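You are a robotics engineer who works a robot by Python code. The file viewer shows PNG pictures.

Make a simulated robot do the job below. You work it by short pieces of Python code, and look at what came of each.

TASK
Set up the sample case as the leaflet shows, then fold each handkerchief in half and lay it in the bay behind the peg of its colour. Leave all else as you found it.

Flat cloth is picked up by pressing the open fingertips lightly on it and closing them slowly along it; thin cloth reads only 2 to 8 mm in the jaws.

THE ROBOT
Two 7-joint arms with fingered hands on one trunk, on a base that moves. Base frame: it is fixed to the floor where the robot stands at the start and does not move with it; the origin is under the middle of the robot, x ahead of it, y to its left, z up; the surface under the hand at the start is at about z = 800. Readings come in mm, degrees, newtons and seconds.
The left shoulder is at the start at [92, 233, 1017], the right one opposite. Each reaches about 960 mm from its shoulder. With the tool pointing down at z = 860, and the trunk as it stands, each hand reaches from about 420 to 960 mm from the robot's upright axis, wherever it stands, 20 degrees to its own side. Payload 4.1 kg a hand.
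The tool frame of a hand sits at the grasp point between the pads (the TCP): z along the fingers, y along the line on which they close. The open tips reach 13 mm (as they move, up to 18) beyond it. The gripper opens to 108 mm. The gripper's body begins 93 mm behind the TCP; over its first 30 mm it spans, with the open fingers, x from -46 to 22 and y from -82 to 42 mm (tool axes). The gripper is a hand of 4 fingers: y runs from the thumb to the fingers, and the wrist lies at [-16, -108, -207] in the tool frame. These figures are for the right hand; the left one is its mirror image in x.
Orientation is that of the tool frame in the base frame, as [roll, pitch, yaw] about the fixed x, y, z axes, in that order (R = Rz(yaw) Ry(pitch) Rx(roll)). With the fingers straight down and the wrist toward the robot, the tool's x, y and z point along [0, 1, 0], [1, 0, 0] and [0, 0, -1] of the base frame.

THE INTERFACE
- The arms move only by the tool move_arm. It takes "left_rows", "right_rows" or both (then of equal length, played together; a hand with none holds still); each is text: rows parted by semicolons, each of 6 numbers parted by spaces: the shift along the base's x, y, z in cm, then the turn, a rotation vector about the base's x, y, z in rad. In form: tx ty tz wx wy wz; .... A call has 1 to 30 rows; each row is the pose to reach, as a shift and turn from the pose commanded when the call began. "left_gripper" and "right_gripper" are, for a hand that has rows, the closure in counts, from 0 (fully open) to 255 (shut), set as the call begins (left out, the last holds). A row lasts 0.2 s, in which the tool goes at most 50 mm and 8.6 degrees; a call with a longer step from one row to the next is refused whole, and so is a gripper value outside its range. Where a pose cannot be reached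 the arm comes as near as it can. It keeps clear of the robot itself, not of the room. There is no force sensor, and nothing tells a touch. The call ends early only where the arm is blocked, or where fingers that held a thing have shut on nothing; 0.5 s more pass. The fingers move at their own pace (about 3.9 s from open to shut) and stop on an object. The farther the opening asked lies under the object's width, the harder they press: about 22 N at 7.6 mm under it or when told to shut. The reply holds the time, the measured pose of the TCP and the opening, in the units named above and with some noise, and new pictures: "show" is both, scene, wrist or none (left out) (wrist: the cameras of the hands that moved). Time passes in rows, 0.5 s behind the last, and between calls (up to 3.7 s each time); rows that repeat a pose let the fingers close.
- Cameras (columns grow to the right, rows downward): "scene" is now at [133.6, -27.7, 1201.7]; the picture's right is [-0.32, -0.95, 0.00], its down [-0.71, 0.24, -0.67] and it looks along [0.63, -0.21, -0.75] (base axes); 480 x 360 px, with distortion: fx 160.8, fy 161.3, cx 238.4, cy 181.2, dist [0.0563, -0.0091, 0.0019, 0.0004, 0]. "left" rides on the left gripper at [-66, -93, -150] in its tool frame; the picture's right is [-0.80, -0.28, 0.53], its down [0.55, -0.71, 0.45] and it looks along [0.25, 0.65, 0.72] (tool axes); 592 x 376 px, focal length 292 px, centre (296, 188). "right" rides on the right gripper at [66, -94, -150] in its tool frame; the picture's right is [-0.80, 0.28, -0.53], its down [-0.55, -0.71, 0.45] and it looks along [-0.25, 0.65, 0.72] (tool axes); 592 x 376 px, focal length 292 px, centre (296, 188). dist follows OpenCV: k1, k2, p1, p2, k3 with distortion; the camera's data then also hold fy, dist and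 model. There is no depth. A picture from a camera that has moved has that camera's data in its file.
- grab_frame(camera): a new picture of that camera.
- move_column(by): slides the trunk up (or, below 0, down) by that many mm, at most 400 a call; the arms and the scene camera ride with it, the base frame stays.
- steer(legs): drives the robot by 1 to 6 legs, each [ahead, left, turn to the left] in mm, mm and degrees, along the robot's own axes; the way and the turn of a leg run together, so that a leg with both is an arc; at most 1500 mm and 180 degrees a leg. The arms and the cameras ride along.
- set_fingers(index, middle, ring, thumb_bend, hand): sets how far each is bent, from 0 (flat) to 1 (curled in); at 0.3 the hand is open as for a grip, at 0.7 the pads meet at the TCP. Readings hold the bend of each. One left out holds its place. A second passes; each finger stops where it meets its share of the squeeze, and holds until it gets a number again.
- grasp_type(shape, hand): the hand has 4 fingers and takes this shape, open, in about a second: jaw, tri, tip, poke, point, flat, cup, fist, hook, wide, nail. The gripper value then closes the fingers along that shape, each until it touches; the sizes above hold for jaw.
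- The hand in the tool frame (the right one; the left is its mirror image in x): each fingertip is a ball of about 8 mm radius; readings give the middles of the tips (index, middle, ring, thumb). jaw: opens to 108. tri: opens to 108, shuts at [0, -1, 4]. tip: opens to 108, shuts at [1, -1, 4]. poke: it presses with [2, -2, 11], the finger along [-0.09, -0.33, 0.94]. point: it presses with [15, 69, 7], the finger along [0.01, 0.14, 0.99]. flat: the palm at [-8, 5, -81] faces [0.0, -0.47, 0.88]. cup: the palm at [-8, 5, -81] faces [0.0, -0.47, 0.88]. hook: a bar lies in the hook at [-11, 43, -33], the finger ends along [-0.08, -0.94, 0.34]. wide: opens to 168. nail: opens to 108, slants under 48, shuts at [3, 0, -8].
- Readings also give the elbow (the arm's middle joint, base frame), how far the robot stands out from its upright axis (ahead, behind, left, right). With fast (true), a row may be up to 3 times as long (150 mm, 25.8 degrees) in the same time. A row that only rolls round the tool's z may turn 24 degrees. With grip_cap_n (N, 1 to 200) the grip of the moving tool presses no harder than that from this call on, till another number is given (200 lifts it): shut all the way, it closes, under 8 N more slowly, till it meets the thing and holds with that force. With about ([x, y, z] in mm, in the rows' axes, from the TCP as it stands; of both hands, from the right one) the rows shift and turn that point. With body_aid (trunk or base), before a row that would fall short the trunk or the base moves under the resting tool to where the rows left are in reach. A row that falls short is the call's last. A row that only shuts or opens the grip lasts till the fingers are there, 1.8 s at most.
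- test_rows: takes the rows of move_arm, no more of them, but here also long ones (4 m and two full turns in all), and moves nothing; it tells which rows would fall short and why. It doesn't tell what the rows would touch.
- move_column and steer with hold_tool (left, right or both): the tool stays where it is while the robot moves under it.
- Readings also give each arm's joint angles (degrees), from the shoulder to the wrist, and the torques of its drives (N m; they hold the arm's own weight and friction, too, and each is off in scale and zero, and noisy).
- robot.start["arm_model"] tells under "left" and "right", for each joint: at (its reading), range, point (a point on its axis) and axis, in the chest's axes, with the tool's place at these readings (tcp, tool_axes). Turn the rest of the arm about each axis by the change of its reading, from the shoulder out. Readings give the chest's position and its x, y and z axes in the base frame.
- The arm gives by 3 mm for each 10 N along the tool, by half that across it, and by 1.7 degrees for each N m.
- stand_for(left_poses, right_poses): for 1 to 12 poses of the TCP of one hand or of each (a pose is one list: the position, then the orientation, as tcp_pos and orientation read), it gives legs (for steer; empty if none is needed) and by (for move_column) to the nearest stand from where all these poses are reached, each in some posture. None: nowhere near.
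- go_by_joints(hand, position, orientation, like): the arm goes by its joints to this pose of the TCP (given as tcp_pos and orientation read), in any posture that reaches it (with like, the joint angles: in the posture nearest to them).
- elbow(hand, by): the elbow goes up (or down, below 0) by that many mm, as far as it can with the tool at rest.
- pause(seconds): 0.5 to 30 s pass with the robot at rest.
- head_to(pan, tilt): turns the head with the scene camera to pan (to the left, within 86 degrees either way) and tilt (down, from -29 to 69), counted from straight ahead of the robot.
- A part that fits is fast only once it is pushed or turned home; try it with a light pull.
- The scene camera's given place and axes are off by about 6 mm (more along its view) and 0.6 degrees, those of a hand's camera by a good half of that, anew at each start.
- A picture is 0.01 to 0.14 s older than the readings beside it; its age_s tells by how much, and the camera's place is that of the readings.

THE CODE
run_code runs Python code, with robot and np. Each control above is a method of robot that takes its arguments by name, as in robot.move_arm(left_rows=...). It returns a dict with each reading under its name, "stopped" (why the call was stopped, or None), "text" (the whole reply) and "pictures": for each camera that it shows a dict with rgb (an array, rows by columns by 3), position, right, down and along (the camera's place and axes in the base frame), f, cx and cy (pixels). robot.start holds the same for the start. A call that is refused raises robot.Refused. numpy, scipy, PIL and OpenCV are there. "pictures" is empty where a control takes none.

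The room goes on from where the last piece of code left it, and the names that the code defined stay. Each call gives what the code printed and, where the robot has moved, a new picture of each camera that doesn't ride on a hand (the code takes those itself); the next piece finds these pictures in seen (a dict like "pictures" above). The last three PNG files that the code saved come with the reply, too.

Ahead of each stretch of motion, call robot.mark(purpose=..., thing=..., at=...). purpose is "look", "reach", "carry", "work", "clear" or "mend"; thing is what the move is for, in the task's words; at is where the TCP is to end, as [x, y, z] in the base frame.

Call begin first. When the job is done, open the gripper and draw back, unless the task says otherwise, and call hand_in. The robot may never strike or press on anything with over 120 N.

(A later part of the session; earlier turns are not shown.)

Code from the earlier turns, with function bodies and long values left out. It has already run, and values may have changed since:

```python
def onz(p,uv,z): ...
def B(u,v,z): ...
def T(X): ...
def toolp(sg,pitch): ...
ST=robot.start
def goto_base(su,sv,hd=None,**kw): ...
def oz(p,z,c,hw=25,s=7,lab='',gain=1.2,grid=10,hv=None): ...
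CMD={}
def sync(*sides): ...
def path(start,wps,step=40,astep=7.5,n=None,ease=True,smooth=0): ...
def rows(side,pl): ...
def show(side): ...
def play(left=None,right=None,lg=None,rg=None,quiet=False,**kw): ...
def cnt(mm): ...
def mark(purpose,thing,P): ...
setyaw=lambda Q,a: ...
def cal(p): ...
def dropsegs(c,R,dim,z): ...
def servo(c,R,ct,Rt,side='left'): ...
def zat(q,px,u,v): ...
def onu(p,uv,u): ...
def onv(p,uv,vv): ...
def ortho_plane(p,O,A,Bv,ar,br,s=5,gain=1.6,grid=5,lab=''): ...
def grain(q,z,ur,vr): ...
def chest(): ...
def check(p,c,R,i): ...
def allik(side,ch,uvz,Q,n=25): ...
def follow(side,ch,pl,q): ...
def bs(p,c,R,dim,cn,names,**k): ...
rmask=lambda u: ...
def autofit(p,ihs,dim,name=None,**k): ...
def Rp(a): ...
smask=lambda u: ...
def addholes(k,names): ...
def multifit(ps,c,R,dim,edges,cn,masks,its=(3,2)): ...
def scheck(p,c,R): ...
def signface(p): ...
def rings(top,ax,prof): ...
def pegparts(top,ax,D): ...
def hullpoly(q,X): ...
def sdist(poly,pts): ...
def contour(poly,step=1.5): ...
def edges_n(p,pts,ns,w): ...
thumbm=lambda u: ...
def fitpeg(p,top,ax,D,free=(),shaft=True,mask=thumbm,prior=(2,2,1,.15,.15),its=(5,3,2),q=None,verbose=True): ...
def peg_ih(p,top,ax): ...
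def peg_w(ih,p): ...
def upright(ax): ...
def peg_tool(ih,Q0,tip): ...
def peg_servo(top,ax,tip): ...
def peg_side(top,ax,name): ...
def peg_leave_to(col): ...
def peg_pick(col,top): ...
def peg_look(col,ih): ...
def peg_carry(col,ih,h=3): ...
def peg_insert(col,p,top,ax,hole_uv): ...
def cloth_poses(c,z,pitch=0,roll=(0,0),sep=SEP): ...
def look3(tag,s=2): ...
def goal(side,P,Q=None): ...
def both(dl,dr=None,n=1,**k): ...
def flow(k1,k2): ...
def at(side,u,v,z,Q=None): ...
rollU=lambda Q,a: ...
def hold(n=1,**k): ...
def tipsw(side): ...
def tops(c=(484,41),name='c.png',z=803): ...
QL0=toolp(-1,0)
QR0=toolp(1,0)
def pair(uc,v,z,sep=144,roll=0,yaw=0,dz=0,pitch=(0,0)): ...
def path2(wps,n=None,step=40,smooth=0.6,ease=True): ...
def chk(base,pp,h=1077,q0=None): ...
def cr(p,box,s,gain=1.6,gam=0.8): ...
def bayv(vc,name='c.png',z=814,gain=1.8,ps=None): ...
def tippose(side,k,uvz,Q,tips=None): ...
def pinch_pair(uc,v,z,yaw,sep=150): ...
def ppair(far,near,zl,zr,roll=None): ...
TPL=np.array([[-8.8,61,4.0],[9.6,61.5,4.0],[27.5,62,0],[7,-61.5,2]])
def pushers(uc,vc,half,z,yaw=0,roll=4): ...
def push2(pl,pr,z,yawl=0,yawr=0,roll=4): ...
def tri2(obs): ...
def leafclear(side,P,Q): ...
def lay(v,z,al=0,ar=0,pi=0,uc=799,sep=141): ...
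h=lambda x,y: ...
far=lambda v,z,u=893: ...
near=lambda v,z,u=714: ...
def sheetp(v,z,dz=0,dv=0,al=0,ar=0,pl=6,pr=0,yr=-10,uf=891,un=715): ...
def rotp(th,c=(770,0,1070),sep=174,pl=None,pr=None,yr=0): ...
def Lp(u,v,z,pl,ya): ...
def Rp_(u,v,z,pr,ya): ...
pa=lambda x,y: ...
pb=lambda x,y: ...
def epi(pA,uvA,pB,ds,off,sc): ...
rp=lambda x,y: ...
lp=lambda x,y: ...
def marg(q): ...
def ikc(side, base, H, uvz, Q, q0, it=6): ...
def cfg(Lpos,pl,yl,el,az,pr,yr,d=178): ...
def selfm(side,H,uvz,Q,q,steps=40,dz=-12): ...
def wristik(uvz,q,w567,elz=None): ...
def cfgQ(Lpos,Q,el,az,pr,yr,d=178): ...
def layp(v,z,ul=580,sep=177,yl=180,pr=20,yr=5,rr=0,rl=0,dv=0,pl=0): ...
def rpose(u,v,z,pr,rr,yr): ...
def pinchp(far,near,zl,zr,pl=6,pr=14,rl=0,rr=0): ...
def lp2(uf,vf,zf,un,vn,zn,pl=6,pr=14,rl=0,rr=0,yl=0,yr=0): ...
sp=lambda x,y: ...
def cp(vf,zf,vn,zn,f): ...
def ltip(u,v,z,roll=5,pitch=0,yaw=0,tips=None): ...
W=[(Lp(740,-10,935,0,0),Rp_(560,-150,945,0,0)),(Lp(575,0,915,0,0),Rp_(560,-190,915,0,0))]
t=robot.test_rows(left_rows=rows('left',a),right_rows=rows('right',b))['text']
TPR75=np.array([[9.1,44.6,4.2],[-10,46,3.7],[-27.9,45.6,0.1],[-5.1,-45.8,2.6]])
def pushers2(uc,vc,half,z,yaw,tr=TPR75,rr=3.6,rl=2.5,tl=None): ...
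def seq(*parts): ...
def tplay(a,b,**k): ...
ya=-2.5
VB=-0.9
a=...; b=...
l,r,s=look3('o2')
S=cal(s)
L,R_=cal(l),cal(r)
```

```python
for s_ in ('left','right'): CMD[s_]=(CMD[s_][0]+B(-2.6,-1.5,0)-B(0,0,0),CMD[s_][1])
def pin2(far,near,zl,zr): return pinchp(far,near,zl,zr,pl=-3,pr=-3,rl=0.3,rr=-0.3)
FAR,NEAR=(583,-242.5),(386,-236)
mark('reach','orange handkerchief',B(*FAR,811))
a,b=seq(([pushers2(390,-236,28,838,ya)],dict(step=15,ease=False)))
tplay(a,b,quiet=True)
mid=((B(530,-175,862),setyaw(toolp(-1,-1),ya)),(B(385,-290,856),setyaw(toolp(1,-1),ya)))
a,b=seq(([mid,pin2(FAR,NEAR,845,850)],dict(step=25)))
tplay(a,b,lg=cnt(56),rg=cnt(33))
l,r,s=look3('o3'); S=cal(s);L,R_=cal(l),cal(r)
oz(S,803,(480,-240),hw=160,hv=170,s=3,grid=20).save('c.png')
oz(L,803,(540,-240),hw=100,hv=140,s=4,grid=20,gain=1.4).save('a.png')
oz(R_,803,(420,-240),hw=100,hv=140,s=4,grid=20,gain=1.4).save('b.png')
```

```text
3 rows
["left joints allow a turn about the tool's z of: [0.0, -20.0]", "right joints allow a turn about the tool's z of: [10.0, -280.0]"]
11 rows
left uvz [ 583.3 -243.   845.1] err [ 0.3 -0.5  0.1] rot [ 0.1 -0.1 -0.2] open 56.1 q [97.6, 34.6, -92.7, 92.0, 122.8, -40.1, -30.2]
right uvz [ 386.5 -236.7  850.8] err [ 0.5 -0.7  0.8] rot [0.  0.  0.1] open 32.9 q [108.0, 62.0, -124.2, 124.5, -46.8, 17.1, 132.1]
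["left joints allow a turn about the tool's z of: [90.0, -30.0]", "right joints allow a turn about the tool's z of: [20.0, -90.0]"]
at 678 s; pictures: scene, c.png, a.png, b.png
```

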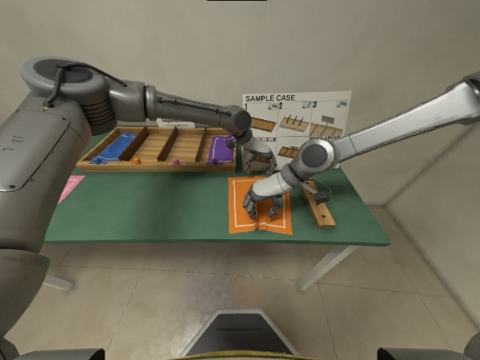

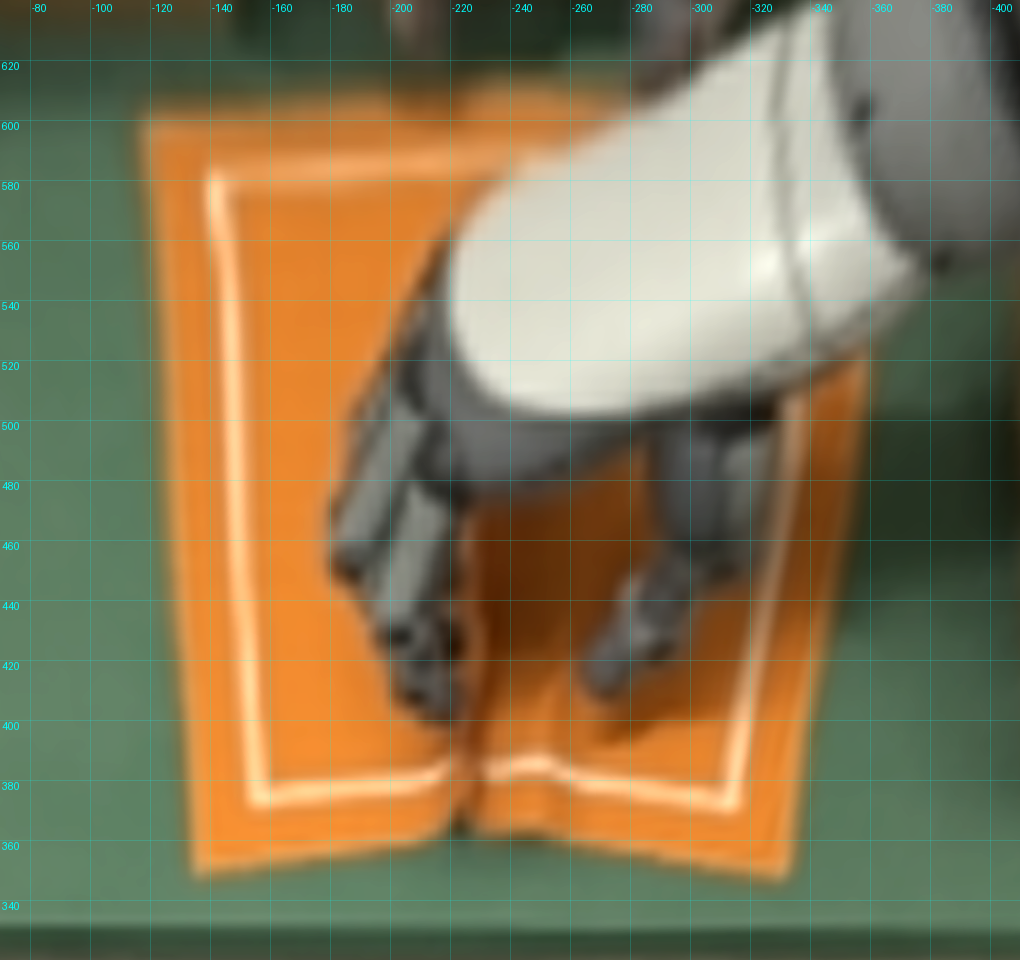

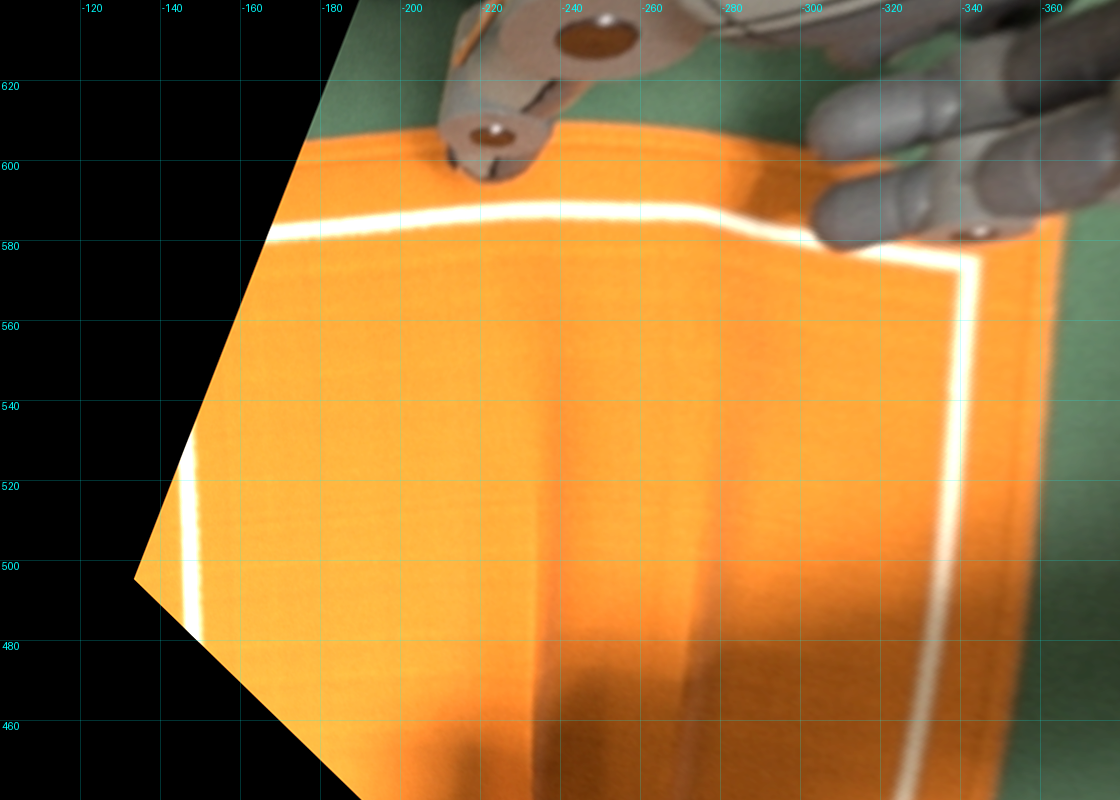

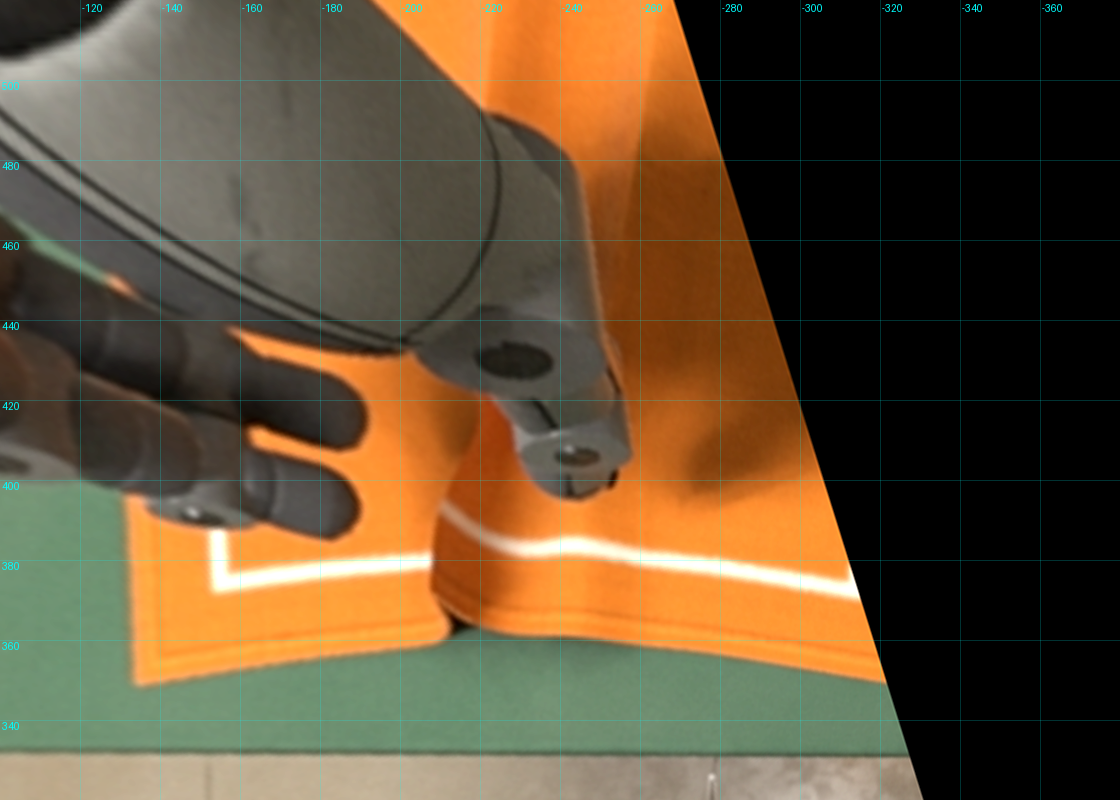

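```python
FAR,NEAR=(582,-241.2),(387,-234)
a,b=seq(([pin2(FAR,NEAR,822,822),pin2(FAR,NEAR,811,811)],dict(step=10,smooth=0)))
tplay(a,b)
print(tipsw('left'),tipsw('right'))
hold(8,lg=cnt(14),rg=cnt(14))
print(tipsw('left'),tipsw('right'))
l,r,s=look3('o4'); S=cal(s);L,R_=cal(l),cal(r)
oz(S,803,(480,-240),hw=160,hv=170,s=3,grid=20).save('c.png')
```

```text
6 rows
left uvz [ 582.6 -242.3  813.4] err [ 0.6 -1.1  2.4] rot [-0.2 -0.3  0. ] open 56.1 q [94.7, 33.5, -93.5, 91.6, 120.3, -38.0, -30.6]
right uvz [ 387.4 -233.5  813.4] err [0.4 0.5 2.4] rot [ 0.3 -0.2 -0.1] open 33.2 q [104.1, 58.7, -126.0, 123.0, -48.7, 12.2, 131.3]
["left joints allow a turn about the tool's z of: [90.0, -30.0]", "right joints allow a turn about the tool's z of: [20.0, -90.0]"]
[[ 573.4 -278.4  810.1]
 [ 591.6 -278.3  808.9]
 [ 608.  -279.5  811.1]
 [ 586.5 -205.5  810.2]] [[ 379.5 -209.5  810.5]
 [ 398.6 -210.2  809. ]
 [ 416.1 -209.6  812. ]
 [ 387.6 -258.5  810.7]]
left uvz [ 582.7 -241.3  812.4] err [ 0.7 -0.1  1.4] rot [-0.  -0.2 -0. ] open 12.1 q [94.7, 33.5, -93.7, 91.6, 120.3, -38.1, -30.4]
right uvz [ 387.8 -233.2  813.3] err [0.8 0.8 2.3] rot [ 0.2 -0.2 -0.2] open 8.7 q [104.3, 58.7, -126.1, 123.0, -48.7, 12.1, 131.4]
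["left joints allow a turn about the tool's z of: [90.0, -30.0]", "right joints allow a turn about the tool's z of: [20.0, -90.0]"]
[[ 574.4 -248.1  809.1]
 [ 591.6 -264.7  808.4]
 [ 608.9 -254.   811.6]
 [ 581.6 -234.2  810.3]] [[ 380.3 -225.2  810.6]
 [ 398.3 -219.7  809.6]
 [ 415.8 -226.9  811.5]
 [ 385.6 -244.5  810.1]]
at 683 s; pictures: scene, a.png, b.png, c.png
```

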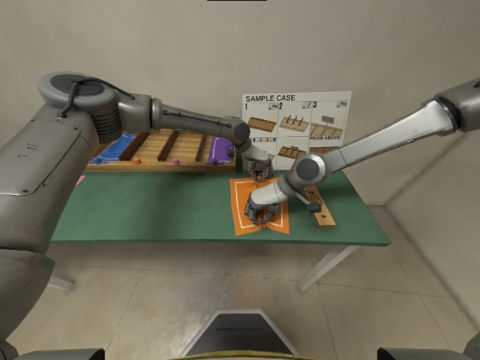

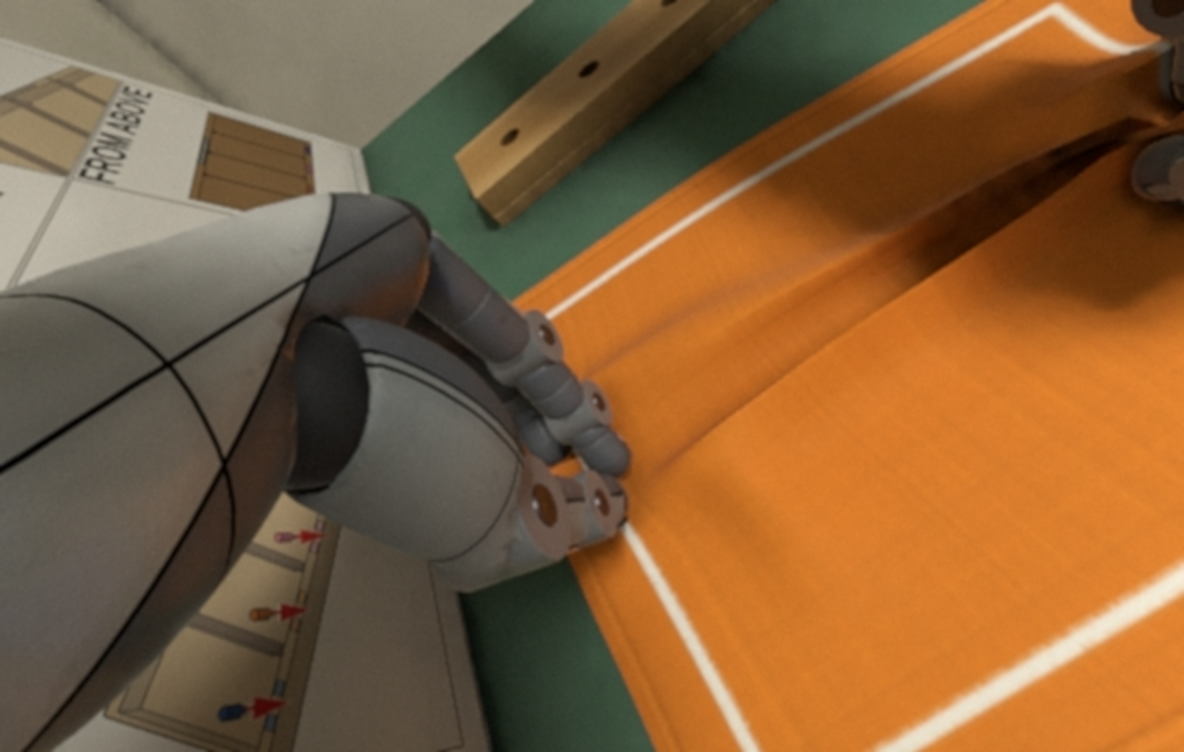

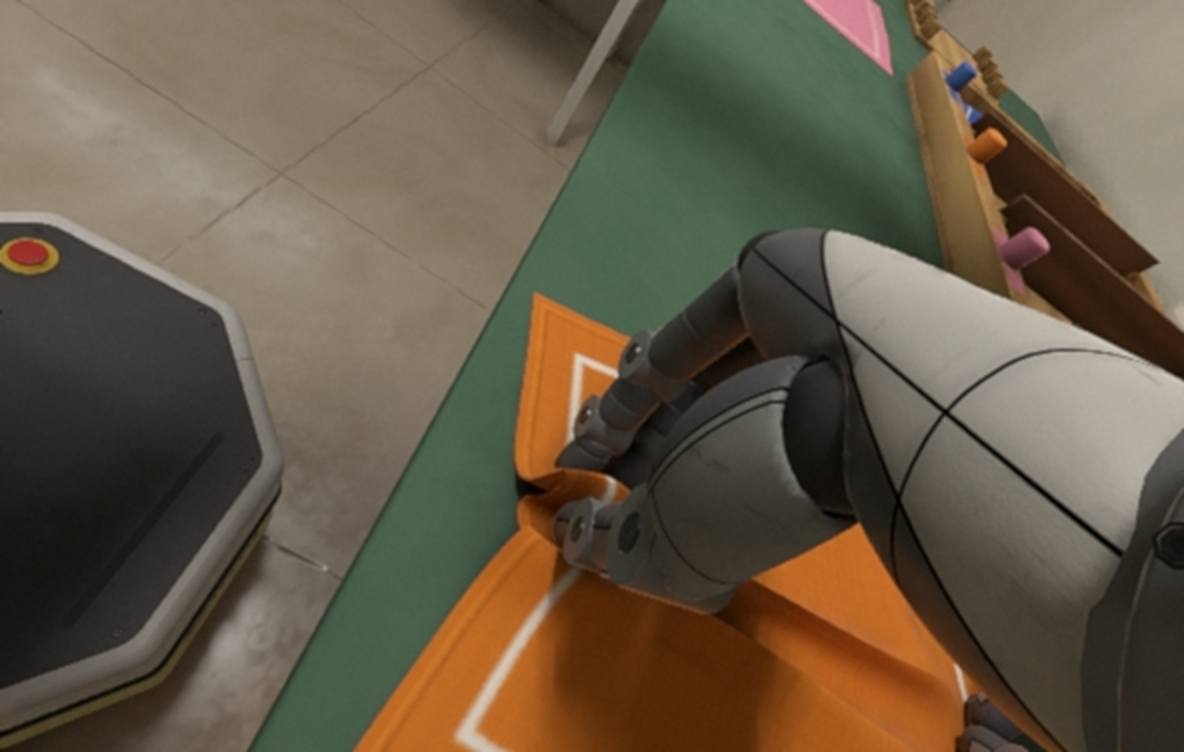

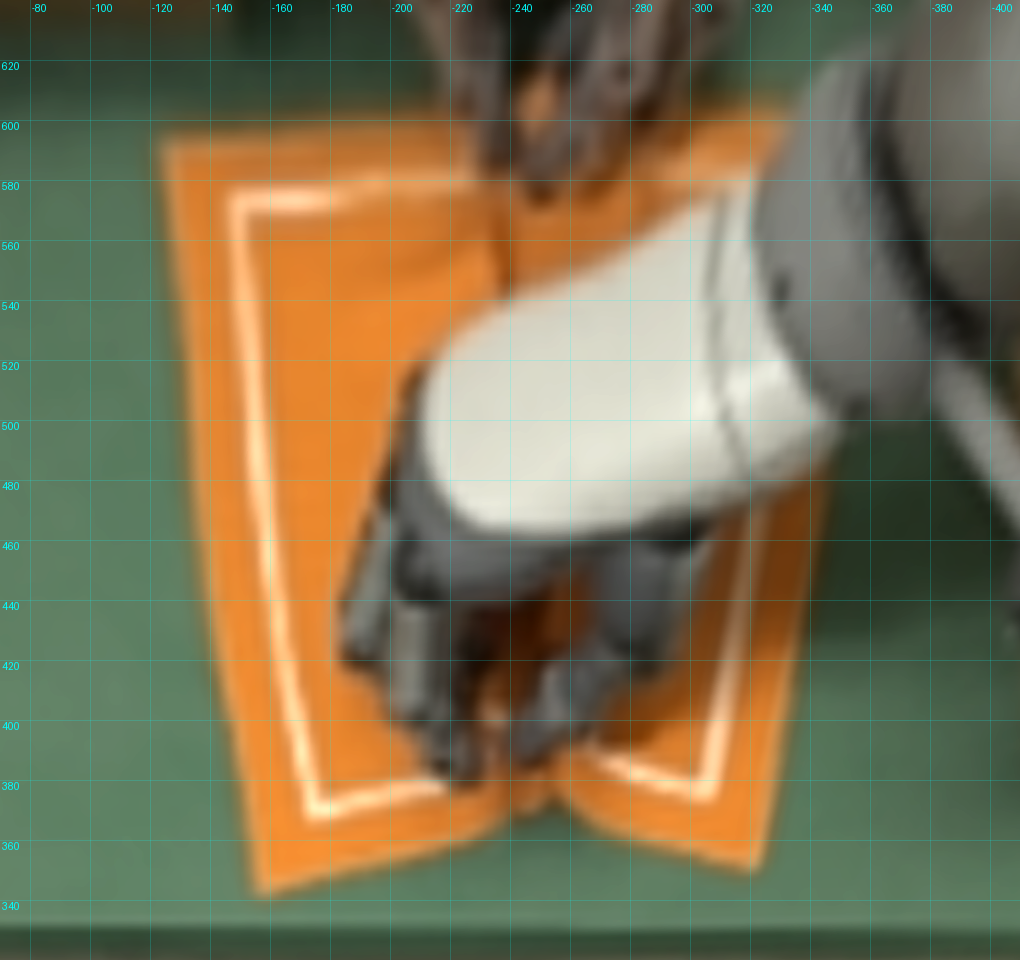

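```python
print(T(onz(L,h(552,316),803)).round(1),T(onz(L,h(700,213),803)).round(1),T(onz(L,h(900,748),803)).round(1),T(onz(L,h(1180,580),803)).round(1),T(onz(L,h(690,640),803)).round(1))
print(ST['left_fingertips'])
cr(l,(230,130,420,300),5,gain=1.5).save('a.png')
```

```text
[ 575.8 -328.9  803. ] [ 503.2 -326.9  803. ] [ 543.5 -151.6  803. ] [ 479.6 -156.5  803. ] [ 576.7 -190.7  803. ]
[[-7.9, 7.1, 3.7], [10.0, 23.1, 3.4], [26.7, 11.7, -0.6], [-1.2, -7.1, 2.2]]
at 683 s; pictures: a.png
```

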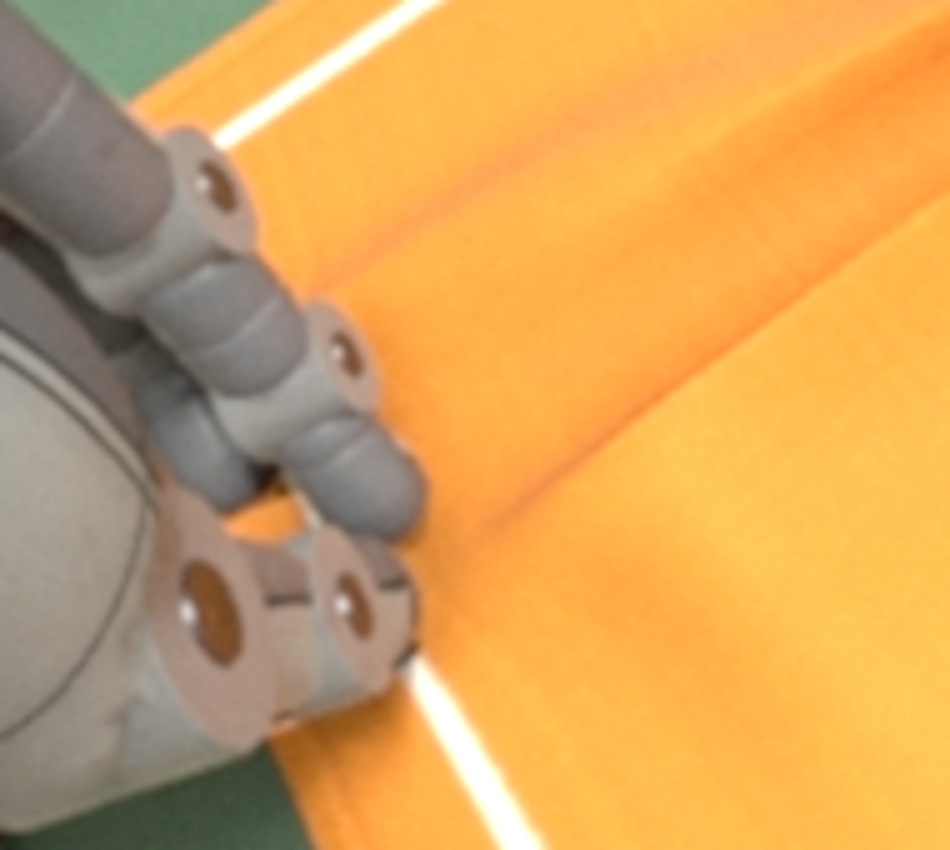

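```python
mark('mend','orange handkerchief',B(580,-239,811))
pl_=lambda z,roll,v=-238.6,u=579:(B(u,v,z),setyaw(rollU(toolp(-1,0),roll),-1.5))
Pr,Qr=CMD['right']
a=path(CMD['left'],[pl_(826,0),pl_(832,-1.5)],n=7)
b=path(CMD['right'],[(Pr+[0,0,1.5],Qr)],n=7)
tplay(a,b,lg=cnt(46),rg=255)
l,r,s=look3('o5'); S=cal(s);L,R_=cal(l),cal(r)
oz(S,803,(480,-240),hw=160,hv=170,s=3,grid=20).save('c.png')
cr(l,(230,130,420,330),5,gain=1.5).save('a.png')
print(ST['left_fingertips'],ST['right_fingertips'])
```

```text
7 rows
left uvz [ 579.1 -238.8  832.5] err [ 0.1 -0.2  0.5] rot [ 0.3 -0.2 -0.1] open 45.0 q [97.8, 36.4, -96.0, 96.9, 118.5, -32.9, -27.7]
right uvz [ 387.8 -234.3  814.7] err [ 0.8 -0.3  2.2] rot [ 0.2 -0.1 -0.2] open 2.2 q [104.4, 58.9, -126.0, 123.1, -48.5, 12.5, 131.3]
["left joints allow a turn about the tool's z of: [150.0, -10.0]", "right joints allow a turn about the tool's z of: [20.0, -90.0]"]
[[-8.6, 30.4, 4.3], [9.7, 30.9, 4.5], [26.9, 31.2, -0.2], [2.6, -31.8, 3.3]] [[7.6, 10.7, 5.5], [-10.1, 8.0, 3.8], [-27.3, 3.6, 0.3], [1.1, -2.5, 0.9]]
at 686 s; pictures: scene, b.png, c.png, a.png
```

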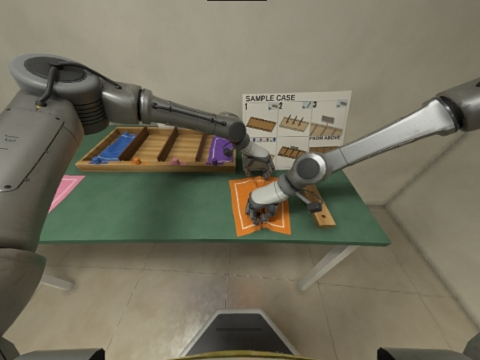

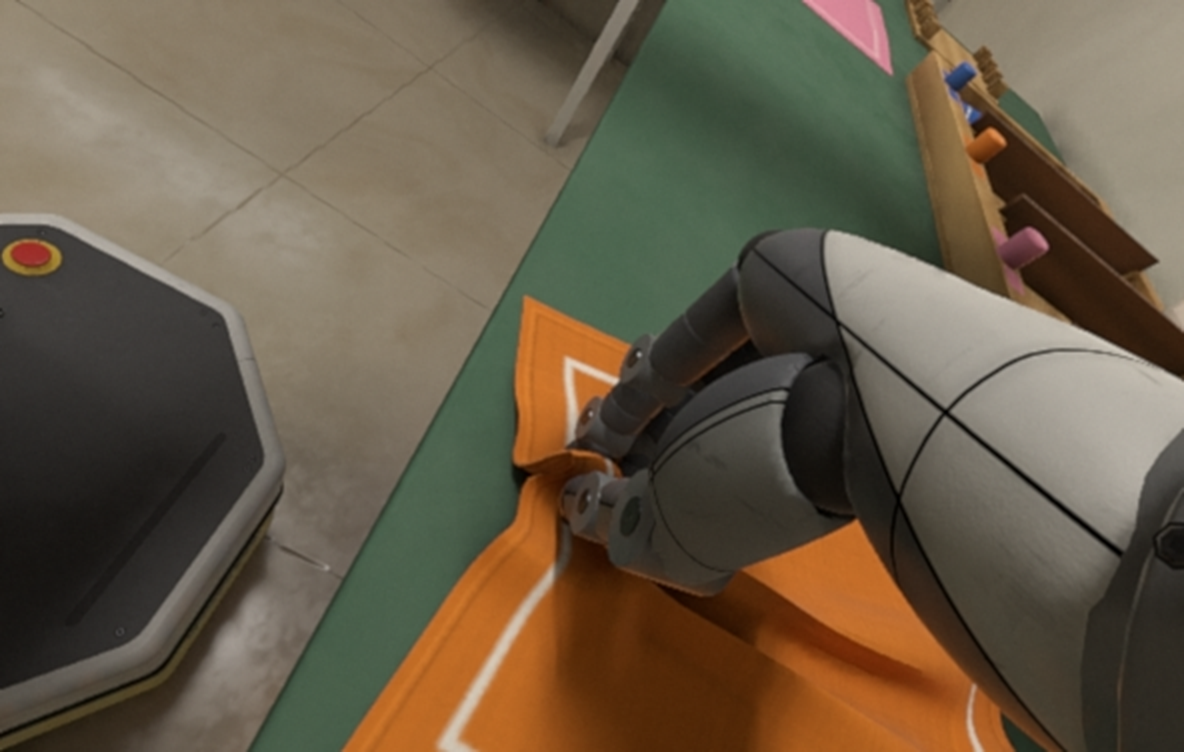

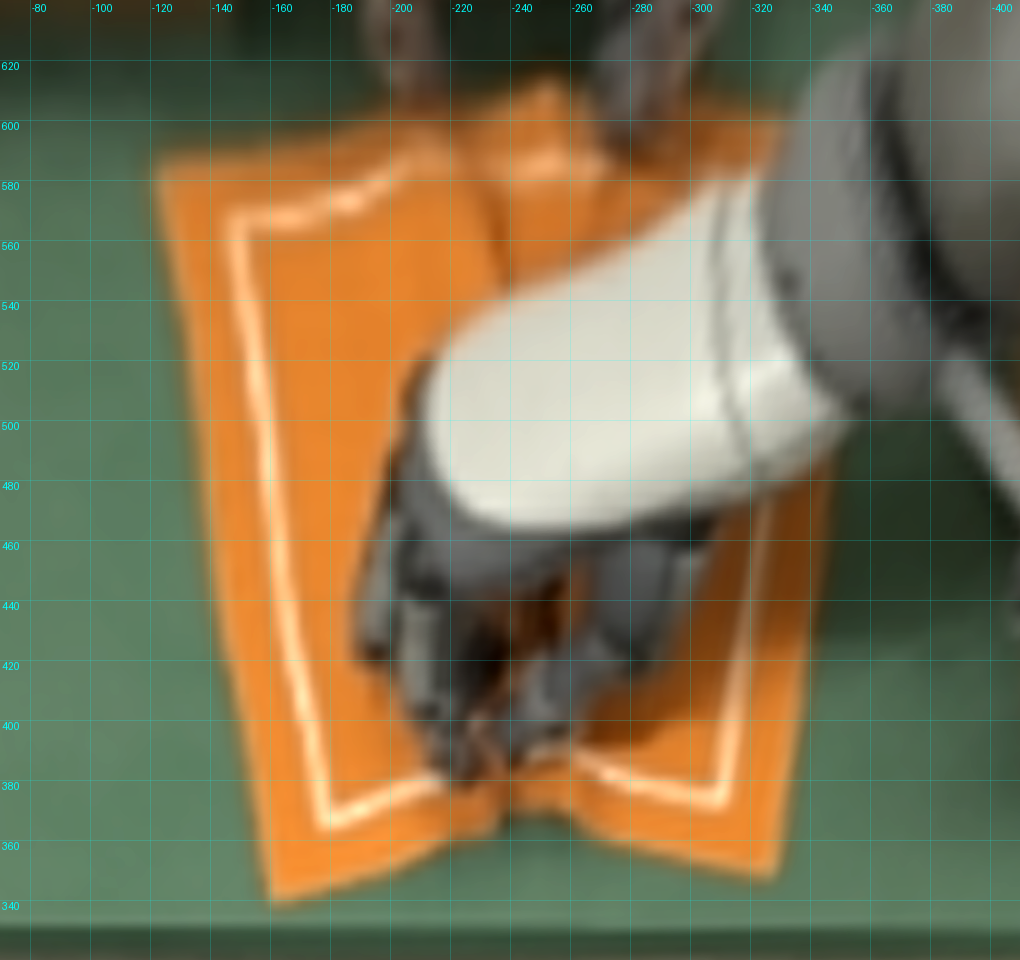

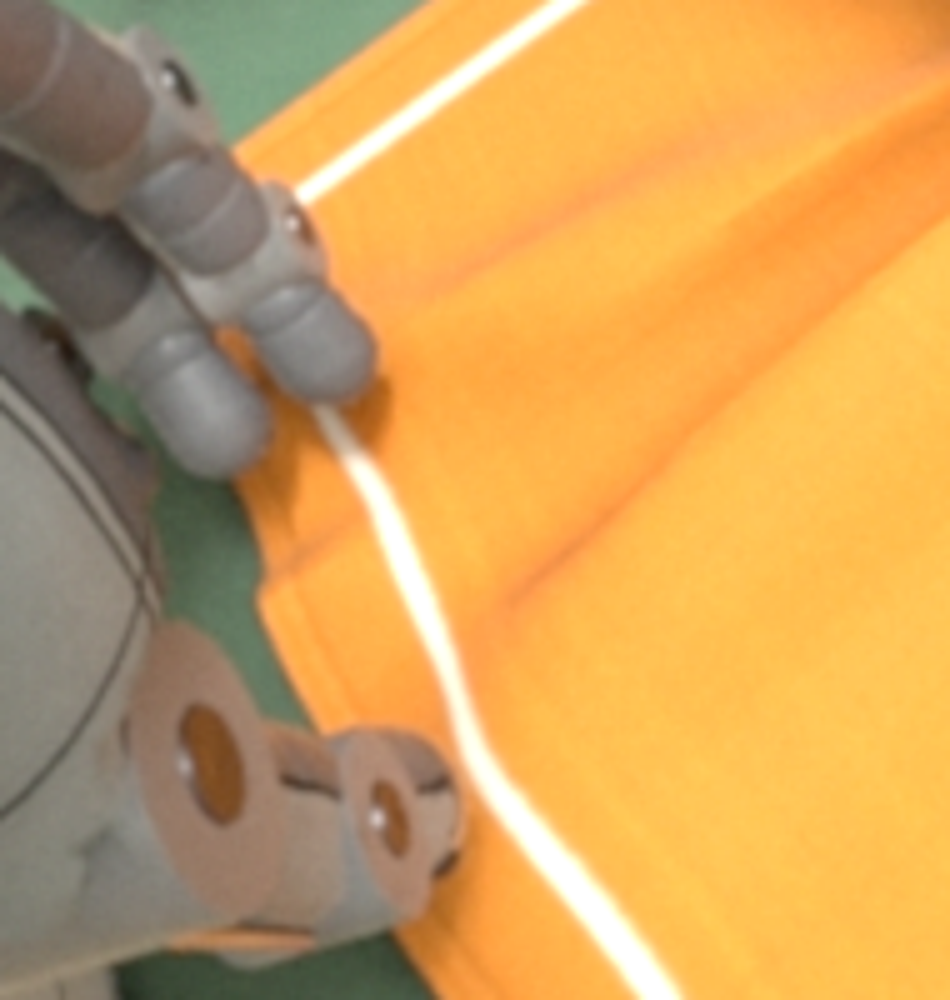

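```python
mark('mend','orange handkerchief',B(387,-231,812))
Qr=lambda roll:setyaw(rollU(toolp(1,-1),roll),-2.5)
# right: open to 26, fingers staying by the ridge, thumb going out to the right
b=path(CMD['right'],[(B(387,-236,816.5),Qr(1)),(B(387,-243,818),Qr(6))],n=6,ease=False)
b+=path(b[-1],[(B(387,-243,811.3),Qr(6))],n=2,ease=False)
a=path(CMD['left'],[pl_(820,-1.7,v=-238,u=580)],n=5,ease=False)
a+=path(a[-1],[pl_(809.8,-1.7,v=-238,u=580)],n=3,ease=False)
tplay(a,b,rg=cnt(26))
print(tipsw('left'),tipsw('right'))
l,r,s=look3('o6'); S=cal(s);L,R_=cal(l),cal(r)
oz(S,803,(480,-240),hw=160,hv=170,s=3,grid=20).save('c.png')
```

```text
8 rows
left uvz [ 580.3 -238.1  813. ] err [ 0.3 -0.1  3.2] rot [ 0.2 -0.2 -0.1] open 45.6 q [95.8, 35.6, -96.3, 96.1, 117.1, -32.0, -28.3]
right uvz [ 387.4 -243.7  815.3] err [ 0.4 -0.7  4. ] rot [-0.3 -0.1 -0.2] open 27.0 q [96.9, 65.2, -120.8, 124.9, -49.2, 11.2, 125.0]
["left joints allow a turn about the tool's z of: [150.0, -10.0]", "right joints allow a turn about the tool's z of: [20.0, -120.0]"]
[[ 570.8 -268.3  809.5]
 [ 589.1 -269.3  809.3]
 [ 606.3 -270.   814.1]
 [ 584.6 -206.7  809.9]] [[ 379.  -221.5  813. ]
 [ 398.8 -223.2  813.8]
 [ 415.3 -224.6  817.5]
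 [ 387.2 -264.6  810.3]]
at 688 s; pictures: scene, a.png, b.png, c.png
```

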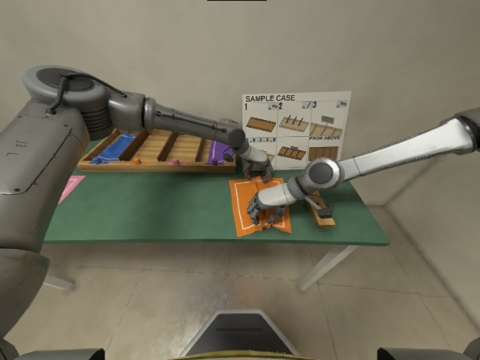

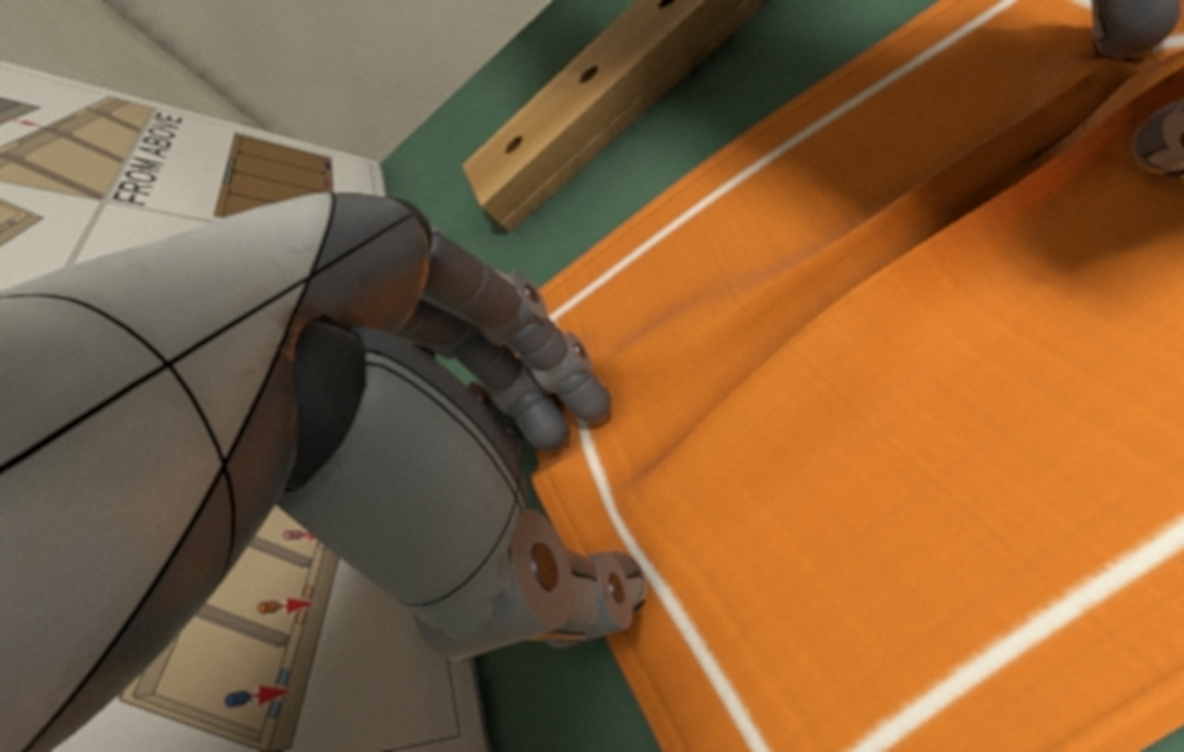

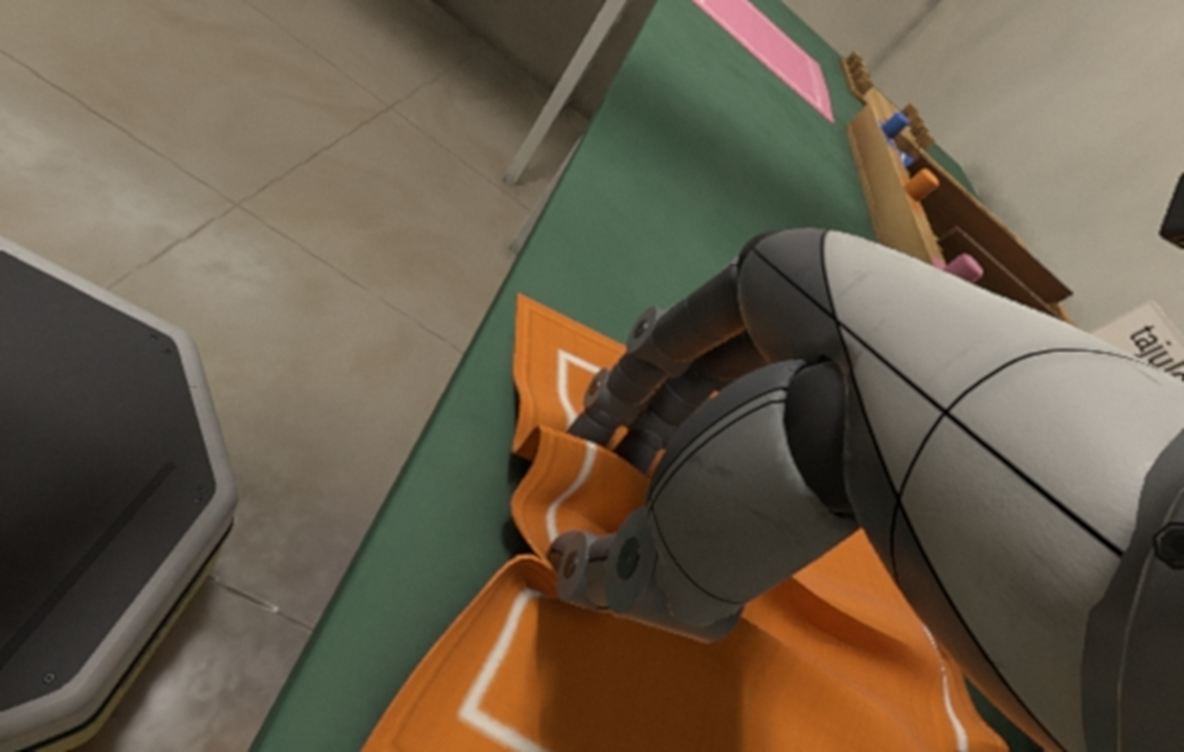

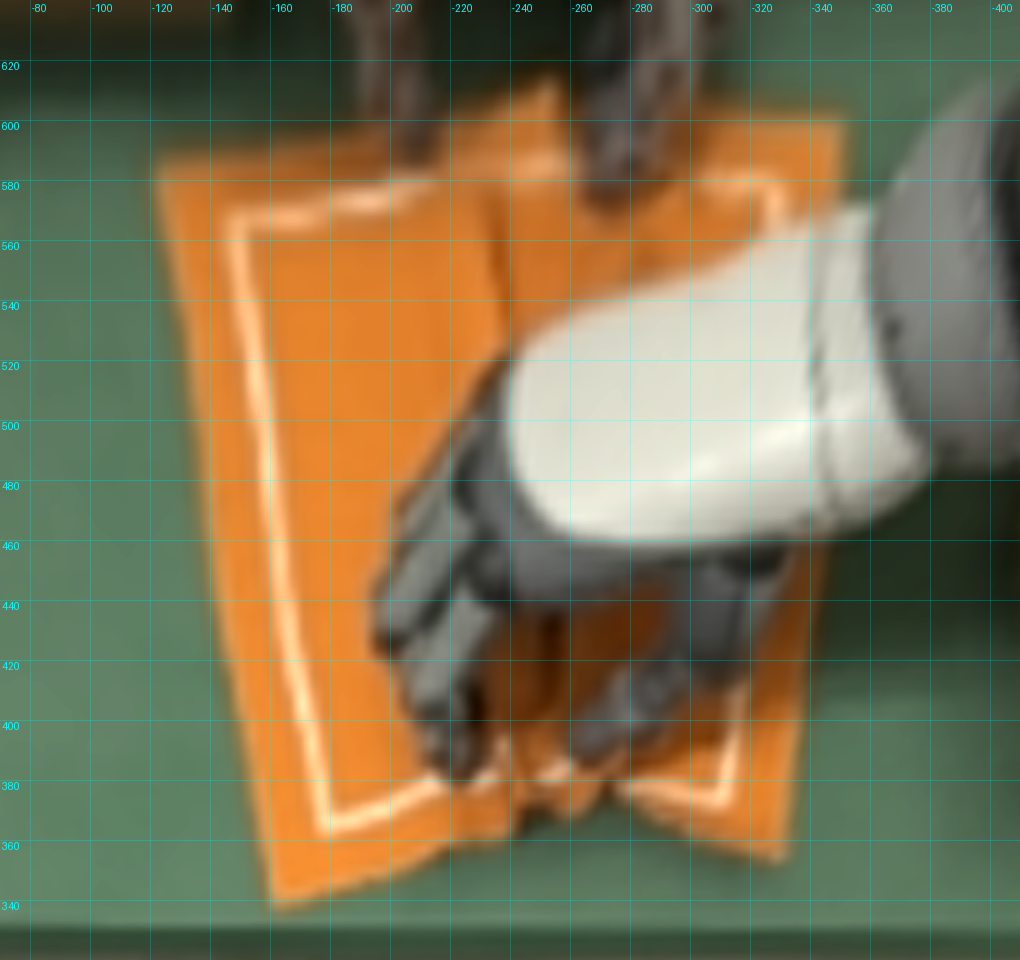

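```python
b=path(CMD['right'],[(B(387,-232,811.3),Qr(6))],n=4,ease=False); b+=[b[-1]]*3
a=path(CMD['left'],[pl_(809.6,-3.4,v=-238,u=580)],n=6,ease=False); a+=[a[-1]]
tplay(a,b,lg=cnt(15),rg=cnt(8))
print(tipsw('left'),tipsw('right'))
l,r,s=look3('o7'); S=cal(s);L,R_=cal(l),cal(r)
oz(S,803,(480,-240),hw=160,hv=170,s=3,grid=20).save('c.png')
```

```text
7 rows
left uvz [ 580.7 -238.6  812.2] err [ 0.7 -0.6  2.6] rot [-0.  -0.4  0.1] open 9.6 q [94.6, 36.3, -95.5, 96.6, 117.1, -30.8, -29.1]
right uvz [ 387.2 -231.6  812.8] err [0.2 0.4 1.5] rot [-0.1  0.  -0.2] open 4.7 q [97.7, 62.8, -121.6, 124.6, -49.1, 9.3, 126.3]
["left joints allow a turn about the tool's z of: [150.0, -10.0]", "right joints allow a turn about the tool's z of: [20.0, -120.0]"]
[[ 573.4 -246.3  809.1]
 [ 591.2 -250.6  808.9]
 [ 608.  -244.8  813.3]
 [ 580.  -229.7  810.7]] [[ 378.3 -223.2  810.7]
 [ 397.5 -226.1  809.6]
 [ 414.2 -229.5  811.4]
 [ 385.6 -238.9  810.9]]
at 690 s; pictures: scene, a.png, b.png, c.png
```

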